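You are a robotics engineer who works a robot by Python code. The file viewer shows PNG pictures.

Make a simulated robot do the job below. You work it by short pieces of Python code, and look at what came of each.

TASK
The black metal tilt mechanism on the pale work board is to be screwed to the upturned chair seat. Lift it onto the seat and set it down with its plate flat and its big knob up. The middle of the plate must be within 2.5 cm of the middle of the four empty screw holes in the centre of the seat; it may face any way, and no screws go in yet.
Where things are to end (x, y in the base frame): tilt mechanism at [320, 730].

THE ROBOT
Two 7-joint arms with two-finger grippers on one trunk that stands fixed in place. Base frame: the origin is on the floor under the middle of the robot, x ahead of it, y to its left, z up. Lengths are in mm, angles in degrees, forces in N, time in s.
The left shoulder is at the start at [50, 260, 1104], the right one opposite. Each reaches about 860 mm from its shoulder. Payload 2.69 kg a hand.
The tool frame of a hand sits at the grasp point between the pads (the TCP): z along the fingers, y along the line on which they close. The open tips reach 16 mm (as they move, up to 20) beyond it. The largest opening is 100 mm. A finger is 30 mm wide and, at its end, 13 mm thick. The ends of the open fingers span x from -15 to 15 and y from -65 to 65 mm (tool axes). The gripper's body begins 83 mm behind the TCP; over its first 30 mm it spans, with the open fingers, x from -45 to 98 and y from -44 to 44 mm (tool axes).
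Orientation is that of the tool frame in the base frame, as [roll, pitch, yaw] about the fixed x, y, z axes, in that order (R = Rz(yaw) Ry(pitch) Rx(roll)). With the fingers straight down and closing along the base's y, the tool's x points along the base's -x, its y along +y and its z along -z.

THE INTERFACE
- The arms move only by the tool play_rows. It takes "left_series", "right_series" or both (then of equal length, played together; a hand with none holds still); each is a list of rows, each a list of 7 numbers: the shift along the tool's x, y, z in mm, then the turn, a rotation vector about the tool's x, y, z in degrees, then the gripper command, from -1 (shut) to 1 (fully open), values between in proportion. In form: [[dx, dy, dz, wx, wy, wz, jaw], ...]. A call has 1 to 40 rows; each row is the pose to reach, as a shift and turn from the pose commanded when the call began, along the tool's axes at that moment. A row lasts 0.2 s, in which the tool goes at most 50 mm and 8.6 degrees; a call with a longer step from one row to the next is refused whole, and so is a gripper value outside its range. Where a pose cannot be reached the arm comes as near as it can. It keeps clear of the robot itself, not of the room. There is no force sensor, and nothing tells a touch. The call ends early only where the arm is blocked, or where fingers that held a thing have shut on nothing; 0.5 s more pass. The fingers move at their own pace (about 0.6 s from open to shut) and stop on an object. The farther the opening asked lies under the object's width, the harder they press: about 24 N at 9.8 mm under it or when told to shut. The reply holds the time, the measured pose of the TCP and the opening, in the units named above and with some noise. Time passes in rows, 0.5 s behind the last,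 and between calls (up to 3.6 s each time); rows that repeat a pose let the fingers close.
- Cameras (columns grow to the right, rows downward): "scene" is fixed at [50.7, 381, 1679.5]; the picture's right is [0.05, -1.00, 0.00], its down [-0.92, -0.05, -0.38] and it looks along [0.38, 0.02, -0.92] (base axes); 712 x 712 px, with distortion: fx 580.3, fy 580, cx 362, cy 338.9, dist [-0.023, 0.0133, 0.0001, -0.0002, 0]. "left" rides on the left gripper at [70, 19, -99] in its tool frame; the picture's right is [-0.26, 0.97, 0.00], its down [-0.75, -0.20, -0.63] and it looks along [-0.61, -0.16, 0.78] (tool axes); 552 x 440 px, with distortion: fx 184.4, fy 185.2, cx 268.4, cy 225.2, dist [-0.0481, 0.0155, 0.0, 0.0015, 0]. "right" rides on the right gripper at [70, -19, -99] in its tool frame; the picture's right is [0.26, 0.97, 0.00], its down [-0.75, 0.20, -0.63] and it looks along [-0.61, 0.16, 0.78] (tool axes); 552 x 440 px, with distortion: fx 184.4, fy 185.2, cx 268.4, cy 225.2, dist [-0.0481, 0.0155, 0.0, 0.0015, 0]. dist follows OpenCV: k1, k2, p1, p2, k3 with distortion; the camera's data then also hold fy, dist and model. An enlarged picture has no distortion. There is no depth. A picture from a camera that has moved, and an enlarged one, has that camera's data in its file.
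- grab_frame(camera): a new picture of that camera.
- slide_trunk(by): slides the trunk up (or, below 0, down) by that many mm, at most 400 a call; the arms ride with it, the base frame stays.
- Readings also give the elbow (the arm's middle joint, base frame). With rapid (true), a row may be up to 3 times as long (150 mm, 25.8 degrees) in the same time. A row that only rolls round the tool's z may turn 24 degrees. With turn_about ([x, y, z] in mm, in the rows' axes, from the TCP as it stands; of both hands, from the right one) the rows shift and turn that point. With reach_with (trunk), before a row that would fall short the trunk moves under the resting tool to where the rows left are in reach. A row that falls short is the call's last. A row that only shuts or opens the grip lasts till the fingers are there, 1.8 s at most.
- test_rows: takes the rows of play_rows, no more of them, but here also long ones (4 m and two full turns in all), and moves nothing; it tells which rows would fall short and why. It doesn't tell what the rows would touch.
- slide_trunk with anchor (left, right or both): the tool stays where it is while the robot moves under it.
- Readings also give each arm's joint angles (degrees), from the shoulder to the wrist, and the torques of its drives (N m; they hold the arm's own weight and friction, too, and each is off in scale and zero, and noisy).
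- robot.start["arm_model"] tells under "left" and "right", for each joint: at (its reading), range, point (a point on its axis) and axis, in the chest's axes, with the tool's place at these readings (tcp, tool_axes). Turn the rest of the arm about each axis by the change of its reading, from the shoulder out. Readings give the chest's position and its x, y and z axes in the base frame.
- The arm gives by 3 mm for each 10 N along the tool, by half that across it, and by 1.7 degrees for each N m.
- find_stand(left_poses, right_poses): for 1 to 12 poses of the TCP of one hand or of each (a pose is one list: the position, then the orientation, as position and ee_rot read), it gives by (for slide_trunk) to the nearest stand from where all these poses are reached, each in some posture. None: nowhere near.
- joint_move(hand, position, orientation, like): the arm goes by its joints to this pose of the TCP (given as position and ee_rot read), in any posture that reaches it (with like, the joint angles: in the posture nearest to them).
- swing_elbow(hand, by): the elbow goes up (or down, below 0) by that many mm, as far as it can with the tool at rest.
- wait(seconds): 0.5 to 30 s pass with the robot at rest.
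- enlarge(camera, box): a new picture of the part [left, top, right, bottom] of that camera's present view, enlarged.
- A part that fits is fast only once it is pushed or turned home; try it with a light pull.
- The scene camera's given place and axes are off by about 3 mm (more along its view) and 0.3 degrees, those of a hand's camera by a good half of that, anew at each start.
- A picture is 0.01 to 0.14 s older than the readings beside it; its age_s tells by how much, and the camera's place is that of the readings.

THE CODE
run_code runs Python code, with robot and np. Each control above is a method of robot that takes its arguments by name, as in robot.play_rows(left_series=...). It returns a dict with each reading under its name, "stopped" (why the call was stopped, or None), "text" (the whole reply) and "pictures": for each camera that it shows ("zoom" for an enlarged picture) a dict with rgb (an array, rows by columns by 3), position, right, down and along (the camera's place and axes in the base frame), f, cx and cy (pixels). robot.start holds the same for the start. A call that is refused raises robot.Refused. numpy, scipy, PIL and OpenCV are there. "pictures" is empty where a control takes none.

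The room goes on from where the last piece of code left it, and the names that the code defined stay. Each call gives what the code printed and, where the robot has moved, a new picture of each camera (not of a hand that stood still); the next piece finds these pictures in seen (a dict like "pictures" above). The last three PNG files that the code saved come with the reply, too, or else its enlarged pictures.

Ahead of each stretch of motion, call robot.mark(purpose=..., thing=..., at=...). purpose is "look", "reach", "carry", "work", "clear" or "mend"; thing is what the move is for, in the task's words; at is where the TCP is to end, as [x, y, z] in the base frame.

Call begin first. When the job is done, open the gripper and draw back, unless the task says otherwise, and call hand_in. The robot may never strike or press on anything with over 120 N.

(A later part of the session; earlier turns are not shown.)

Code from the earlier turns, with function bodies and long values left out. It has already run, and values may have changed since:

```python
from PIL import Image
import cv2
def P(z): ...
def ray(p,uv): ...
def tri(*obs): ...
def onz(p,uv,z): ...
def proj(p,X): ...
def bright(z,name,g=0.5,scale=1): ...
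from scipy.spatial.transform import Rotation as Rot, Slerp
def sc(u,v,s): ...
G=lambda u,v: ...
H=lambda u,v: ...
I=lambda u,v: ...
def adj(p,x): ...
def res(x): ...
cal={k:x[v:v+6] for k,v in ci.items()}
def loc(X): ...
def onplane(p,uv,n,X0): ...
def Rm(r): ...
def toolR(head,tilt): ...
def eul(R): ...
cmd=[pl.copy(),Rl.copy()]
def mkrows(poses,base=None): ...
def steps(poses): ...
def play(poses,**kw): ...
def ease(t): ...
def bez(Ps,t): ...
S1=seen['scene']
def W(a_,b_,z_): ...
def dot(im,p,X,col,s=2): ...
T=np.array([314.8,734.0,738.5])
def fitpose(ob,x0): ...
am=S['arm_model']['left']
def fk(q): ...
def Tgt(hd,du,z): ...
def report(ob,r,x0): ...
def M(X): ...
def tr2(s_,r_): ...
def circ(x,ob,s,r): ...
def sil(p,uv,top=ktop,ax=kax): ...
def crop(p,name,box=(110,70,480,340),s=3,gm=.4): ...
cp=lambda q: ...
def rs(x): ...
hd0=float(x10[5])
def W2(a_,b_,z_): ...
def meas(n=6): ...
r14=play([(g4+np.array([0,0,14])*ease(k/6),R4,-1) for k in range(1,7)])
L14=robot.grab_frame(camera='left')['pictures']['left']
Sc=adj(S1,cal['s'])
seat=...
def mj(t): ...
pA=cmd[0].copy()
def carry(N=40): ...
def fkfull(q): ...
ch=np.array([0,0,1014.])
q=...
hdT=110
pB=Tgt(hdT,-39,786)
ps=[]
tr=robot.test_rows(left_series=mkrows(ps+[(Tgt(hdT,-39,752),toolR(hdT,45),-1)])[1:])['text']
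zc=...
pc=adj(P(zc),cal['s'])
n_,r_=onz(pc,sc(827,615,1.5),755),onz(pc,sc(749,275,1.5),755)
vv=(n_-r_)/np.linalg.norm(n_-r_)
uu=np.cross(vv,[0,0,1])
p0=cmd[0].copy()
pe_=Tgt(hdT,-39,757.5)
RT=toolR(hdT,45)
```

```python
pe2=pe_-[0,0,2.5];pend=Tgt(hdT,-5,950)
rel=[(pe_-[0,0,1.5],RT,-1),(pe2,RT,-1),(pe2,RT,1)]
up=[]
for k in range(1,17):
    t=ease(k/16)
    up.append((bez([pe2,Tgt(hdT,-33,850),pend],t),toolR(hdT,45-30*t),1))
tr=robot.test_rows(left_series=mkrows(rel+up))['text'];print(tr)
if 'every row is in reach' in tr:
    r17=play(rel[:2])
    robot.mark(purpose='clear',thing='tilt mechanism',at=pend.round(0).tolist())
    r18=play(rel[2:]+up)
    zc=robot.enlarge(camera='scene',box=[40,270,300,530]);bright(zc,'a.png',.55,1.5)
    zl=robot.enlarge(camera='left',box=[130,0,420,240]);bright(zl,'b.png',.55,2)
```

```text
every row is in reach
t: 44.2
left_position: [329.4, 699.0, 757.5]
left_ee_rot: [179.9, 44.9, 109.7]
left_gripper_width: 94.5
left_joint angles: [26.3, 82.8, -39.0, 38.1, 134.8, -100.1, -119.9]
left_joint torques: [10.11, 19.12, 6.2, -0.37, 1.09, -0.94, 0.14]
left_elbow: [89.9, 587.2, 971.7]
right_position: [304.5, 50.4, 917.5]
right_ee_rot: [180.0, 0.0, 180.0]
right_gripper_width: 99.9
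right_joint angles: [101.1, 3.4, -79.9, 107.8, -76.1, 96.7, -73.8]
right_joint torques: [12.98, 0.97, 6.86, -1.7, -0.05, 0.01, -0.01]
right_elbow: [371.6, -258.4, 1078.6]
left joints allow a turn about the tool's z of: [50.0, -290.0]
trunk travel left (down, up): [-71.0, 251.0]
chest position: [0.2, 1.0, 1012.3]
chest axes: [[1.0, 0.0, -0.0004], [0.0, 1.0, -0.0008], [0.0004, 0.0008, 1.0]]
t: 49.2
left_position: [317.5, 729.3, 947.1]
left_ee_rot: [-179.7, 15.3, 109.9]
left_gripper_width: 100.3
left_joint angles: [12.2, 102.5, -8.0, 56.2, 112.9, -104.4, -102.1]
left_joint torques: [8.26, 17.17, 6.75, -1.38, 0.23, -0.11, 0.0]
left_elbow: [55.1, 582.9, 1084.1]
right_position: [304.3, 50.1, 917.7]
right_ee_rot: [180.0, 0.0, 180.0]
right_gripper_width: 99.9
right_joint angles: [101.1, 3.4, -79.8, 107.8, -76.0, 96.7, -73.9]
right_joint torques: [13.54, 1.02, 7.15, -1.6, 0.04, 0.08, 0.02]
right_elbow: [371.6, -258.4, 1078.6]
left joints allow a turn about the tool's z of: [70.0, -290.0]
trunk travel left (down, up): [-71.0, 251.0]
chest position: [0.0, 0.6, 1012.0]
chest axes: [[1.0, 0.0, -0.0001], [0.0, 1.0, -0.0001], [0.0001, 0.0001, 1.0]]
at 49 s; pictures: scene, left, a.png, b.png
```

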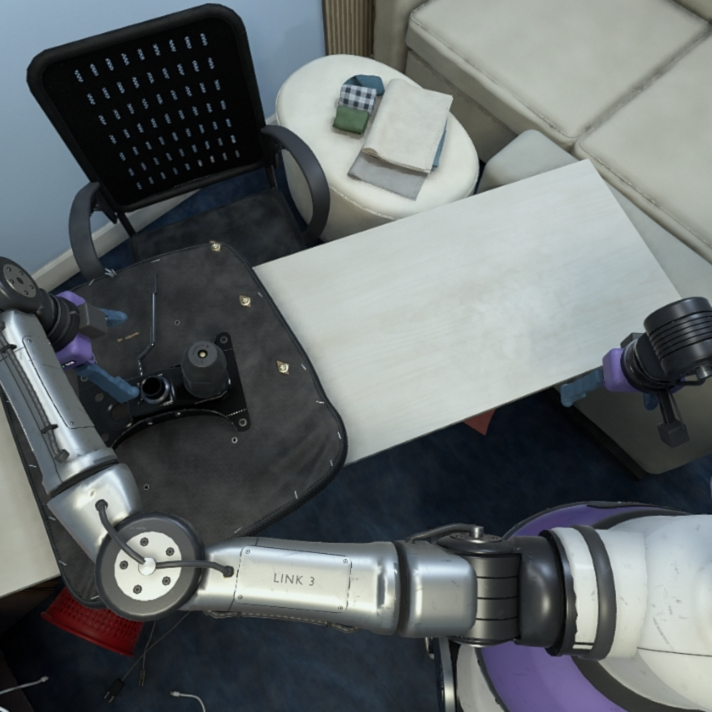

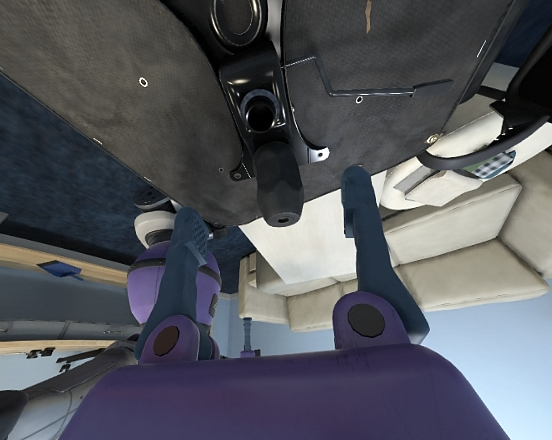

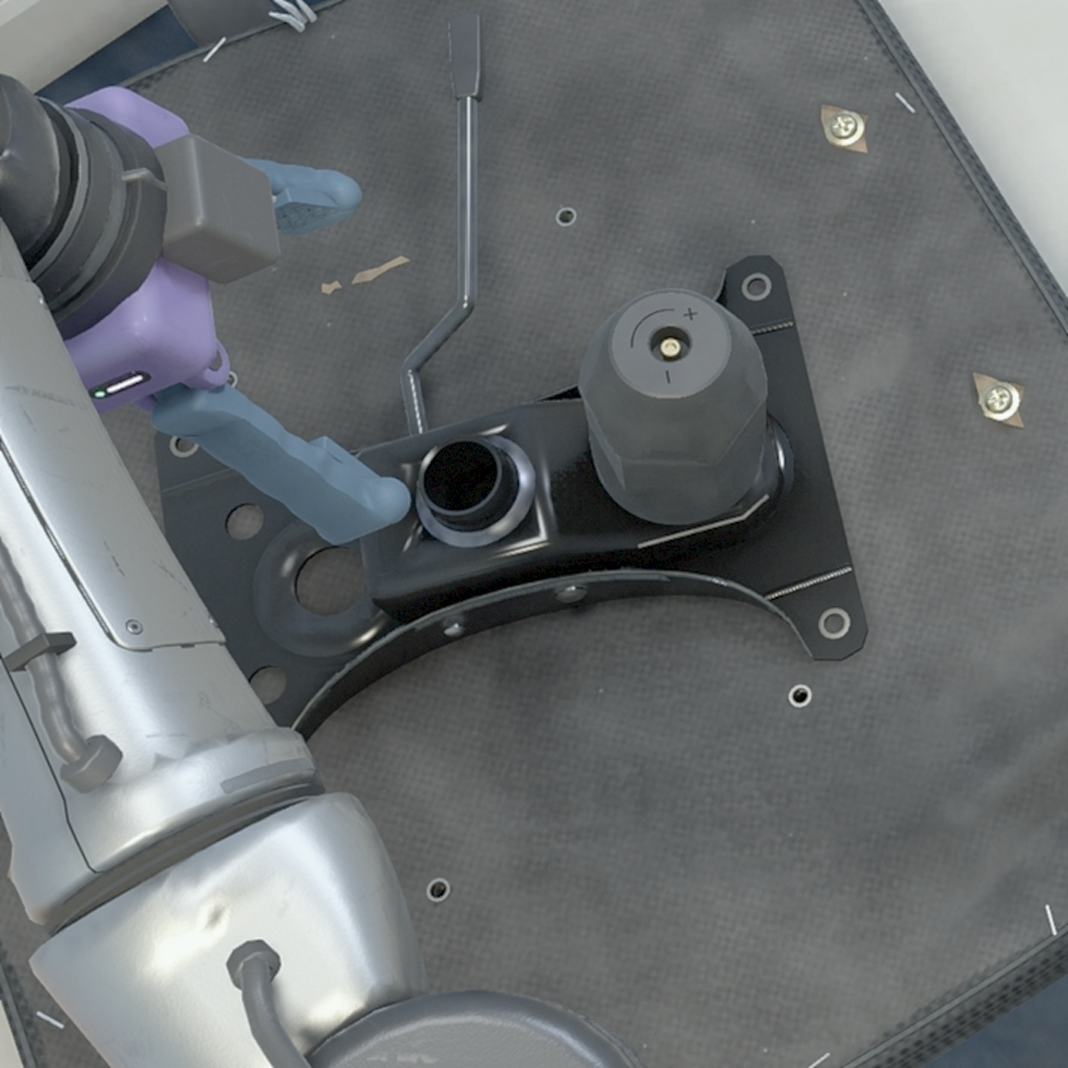

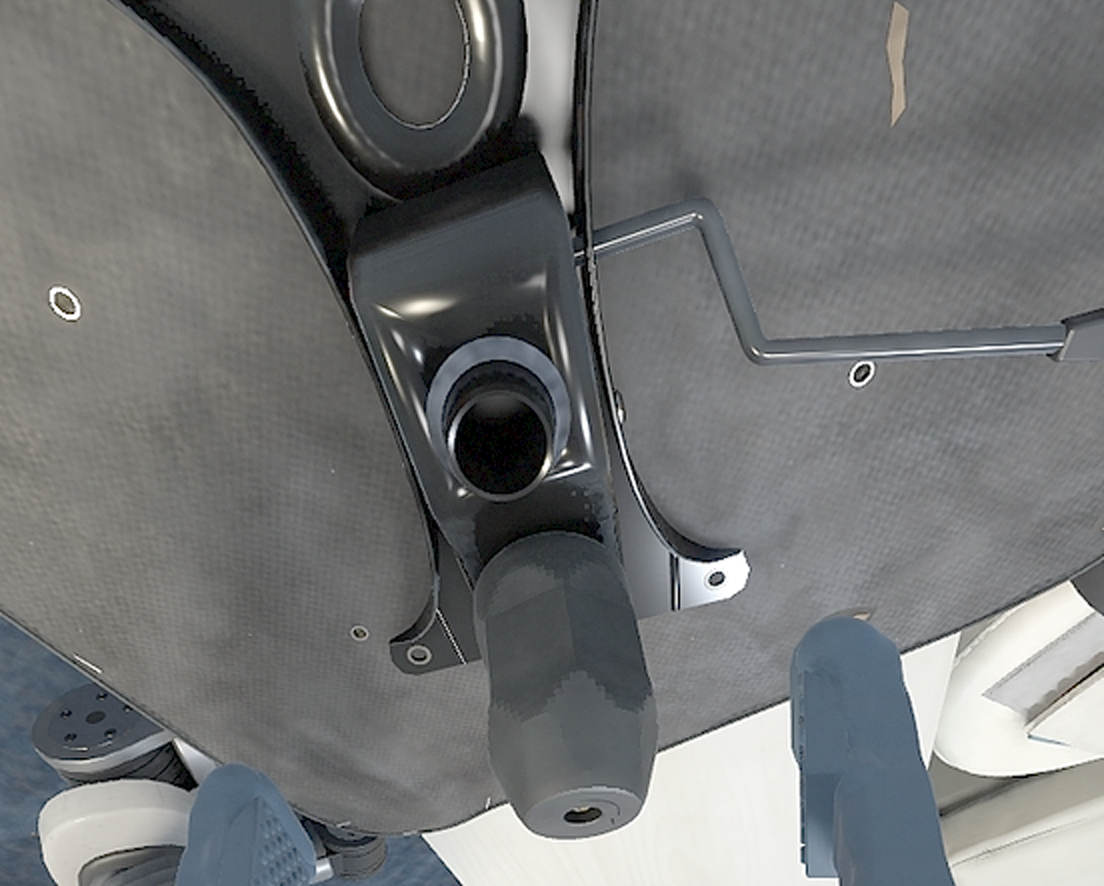

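```python
pc=adj(P(zc),cal['s']);pl_=P(zl)
ob=[(n,pc,sc(*uv,1.5)) for n,uv in [('near',(834,623)),('right',(756,286)),('far',(184,444)),('brass',(670,348)),('knobplus',(691,314)),('knobminus',(668,377)),('riv2',(455,628)),('small2',(244,521)),('small1',(267,685))]]
ob+=[('near',pl_,sc(419,654,2)),('right',pl_,sc(716,578,2))]
xx,rr=fitpose(ob,np.r_[T,0,0,110]);print(xx.round(1),rr)
Hs=np.array([onz(pc,sc(*q,1.5),738.5) for q in [(566,216),(227,379),(799,695),(438,889)]]);print(Hs.mean(0),np.linalg.norm(Hs.mean(0)[:2]-xx[:2]))
```

```text
[ 3.162e+02  7.349e+02  7.355e+02 -3.000e-01 -3.000e-01  1.100e+02] [-0.3 -0.5 -0.9  0.6  0.6 -1.1  0.3 -0.3 -0.3  0.4  0.3 -0.  -0.3  1.2
  0.1  0.2  0.1  0.   0.7  0.5 -0.1  0.1]
[315.3 734.2 738.5] 1.0828971299433805
at 49 s; pictures: none, as the robot has not moved
```

Request:
hand_in()

```text
Handed in.
```

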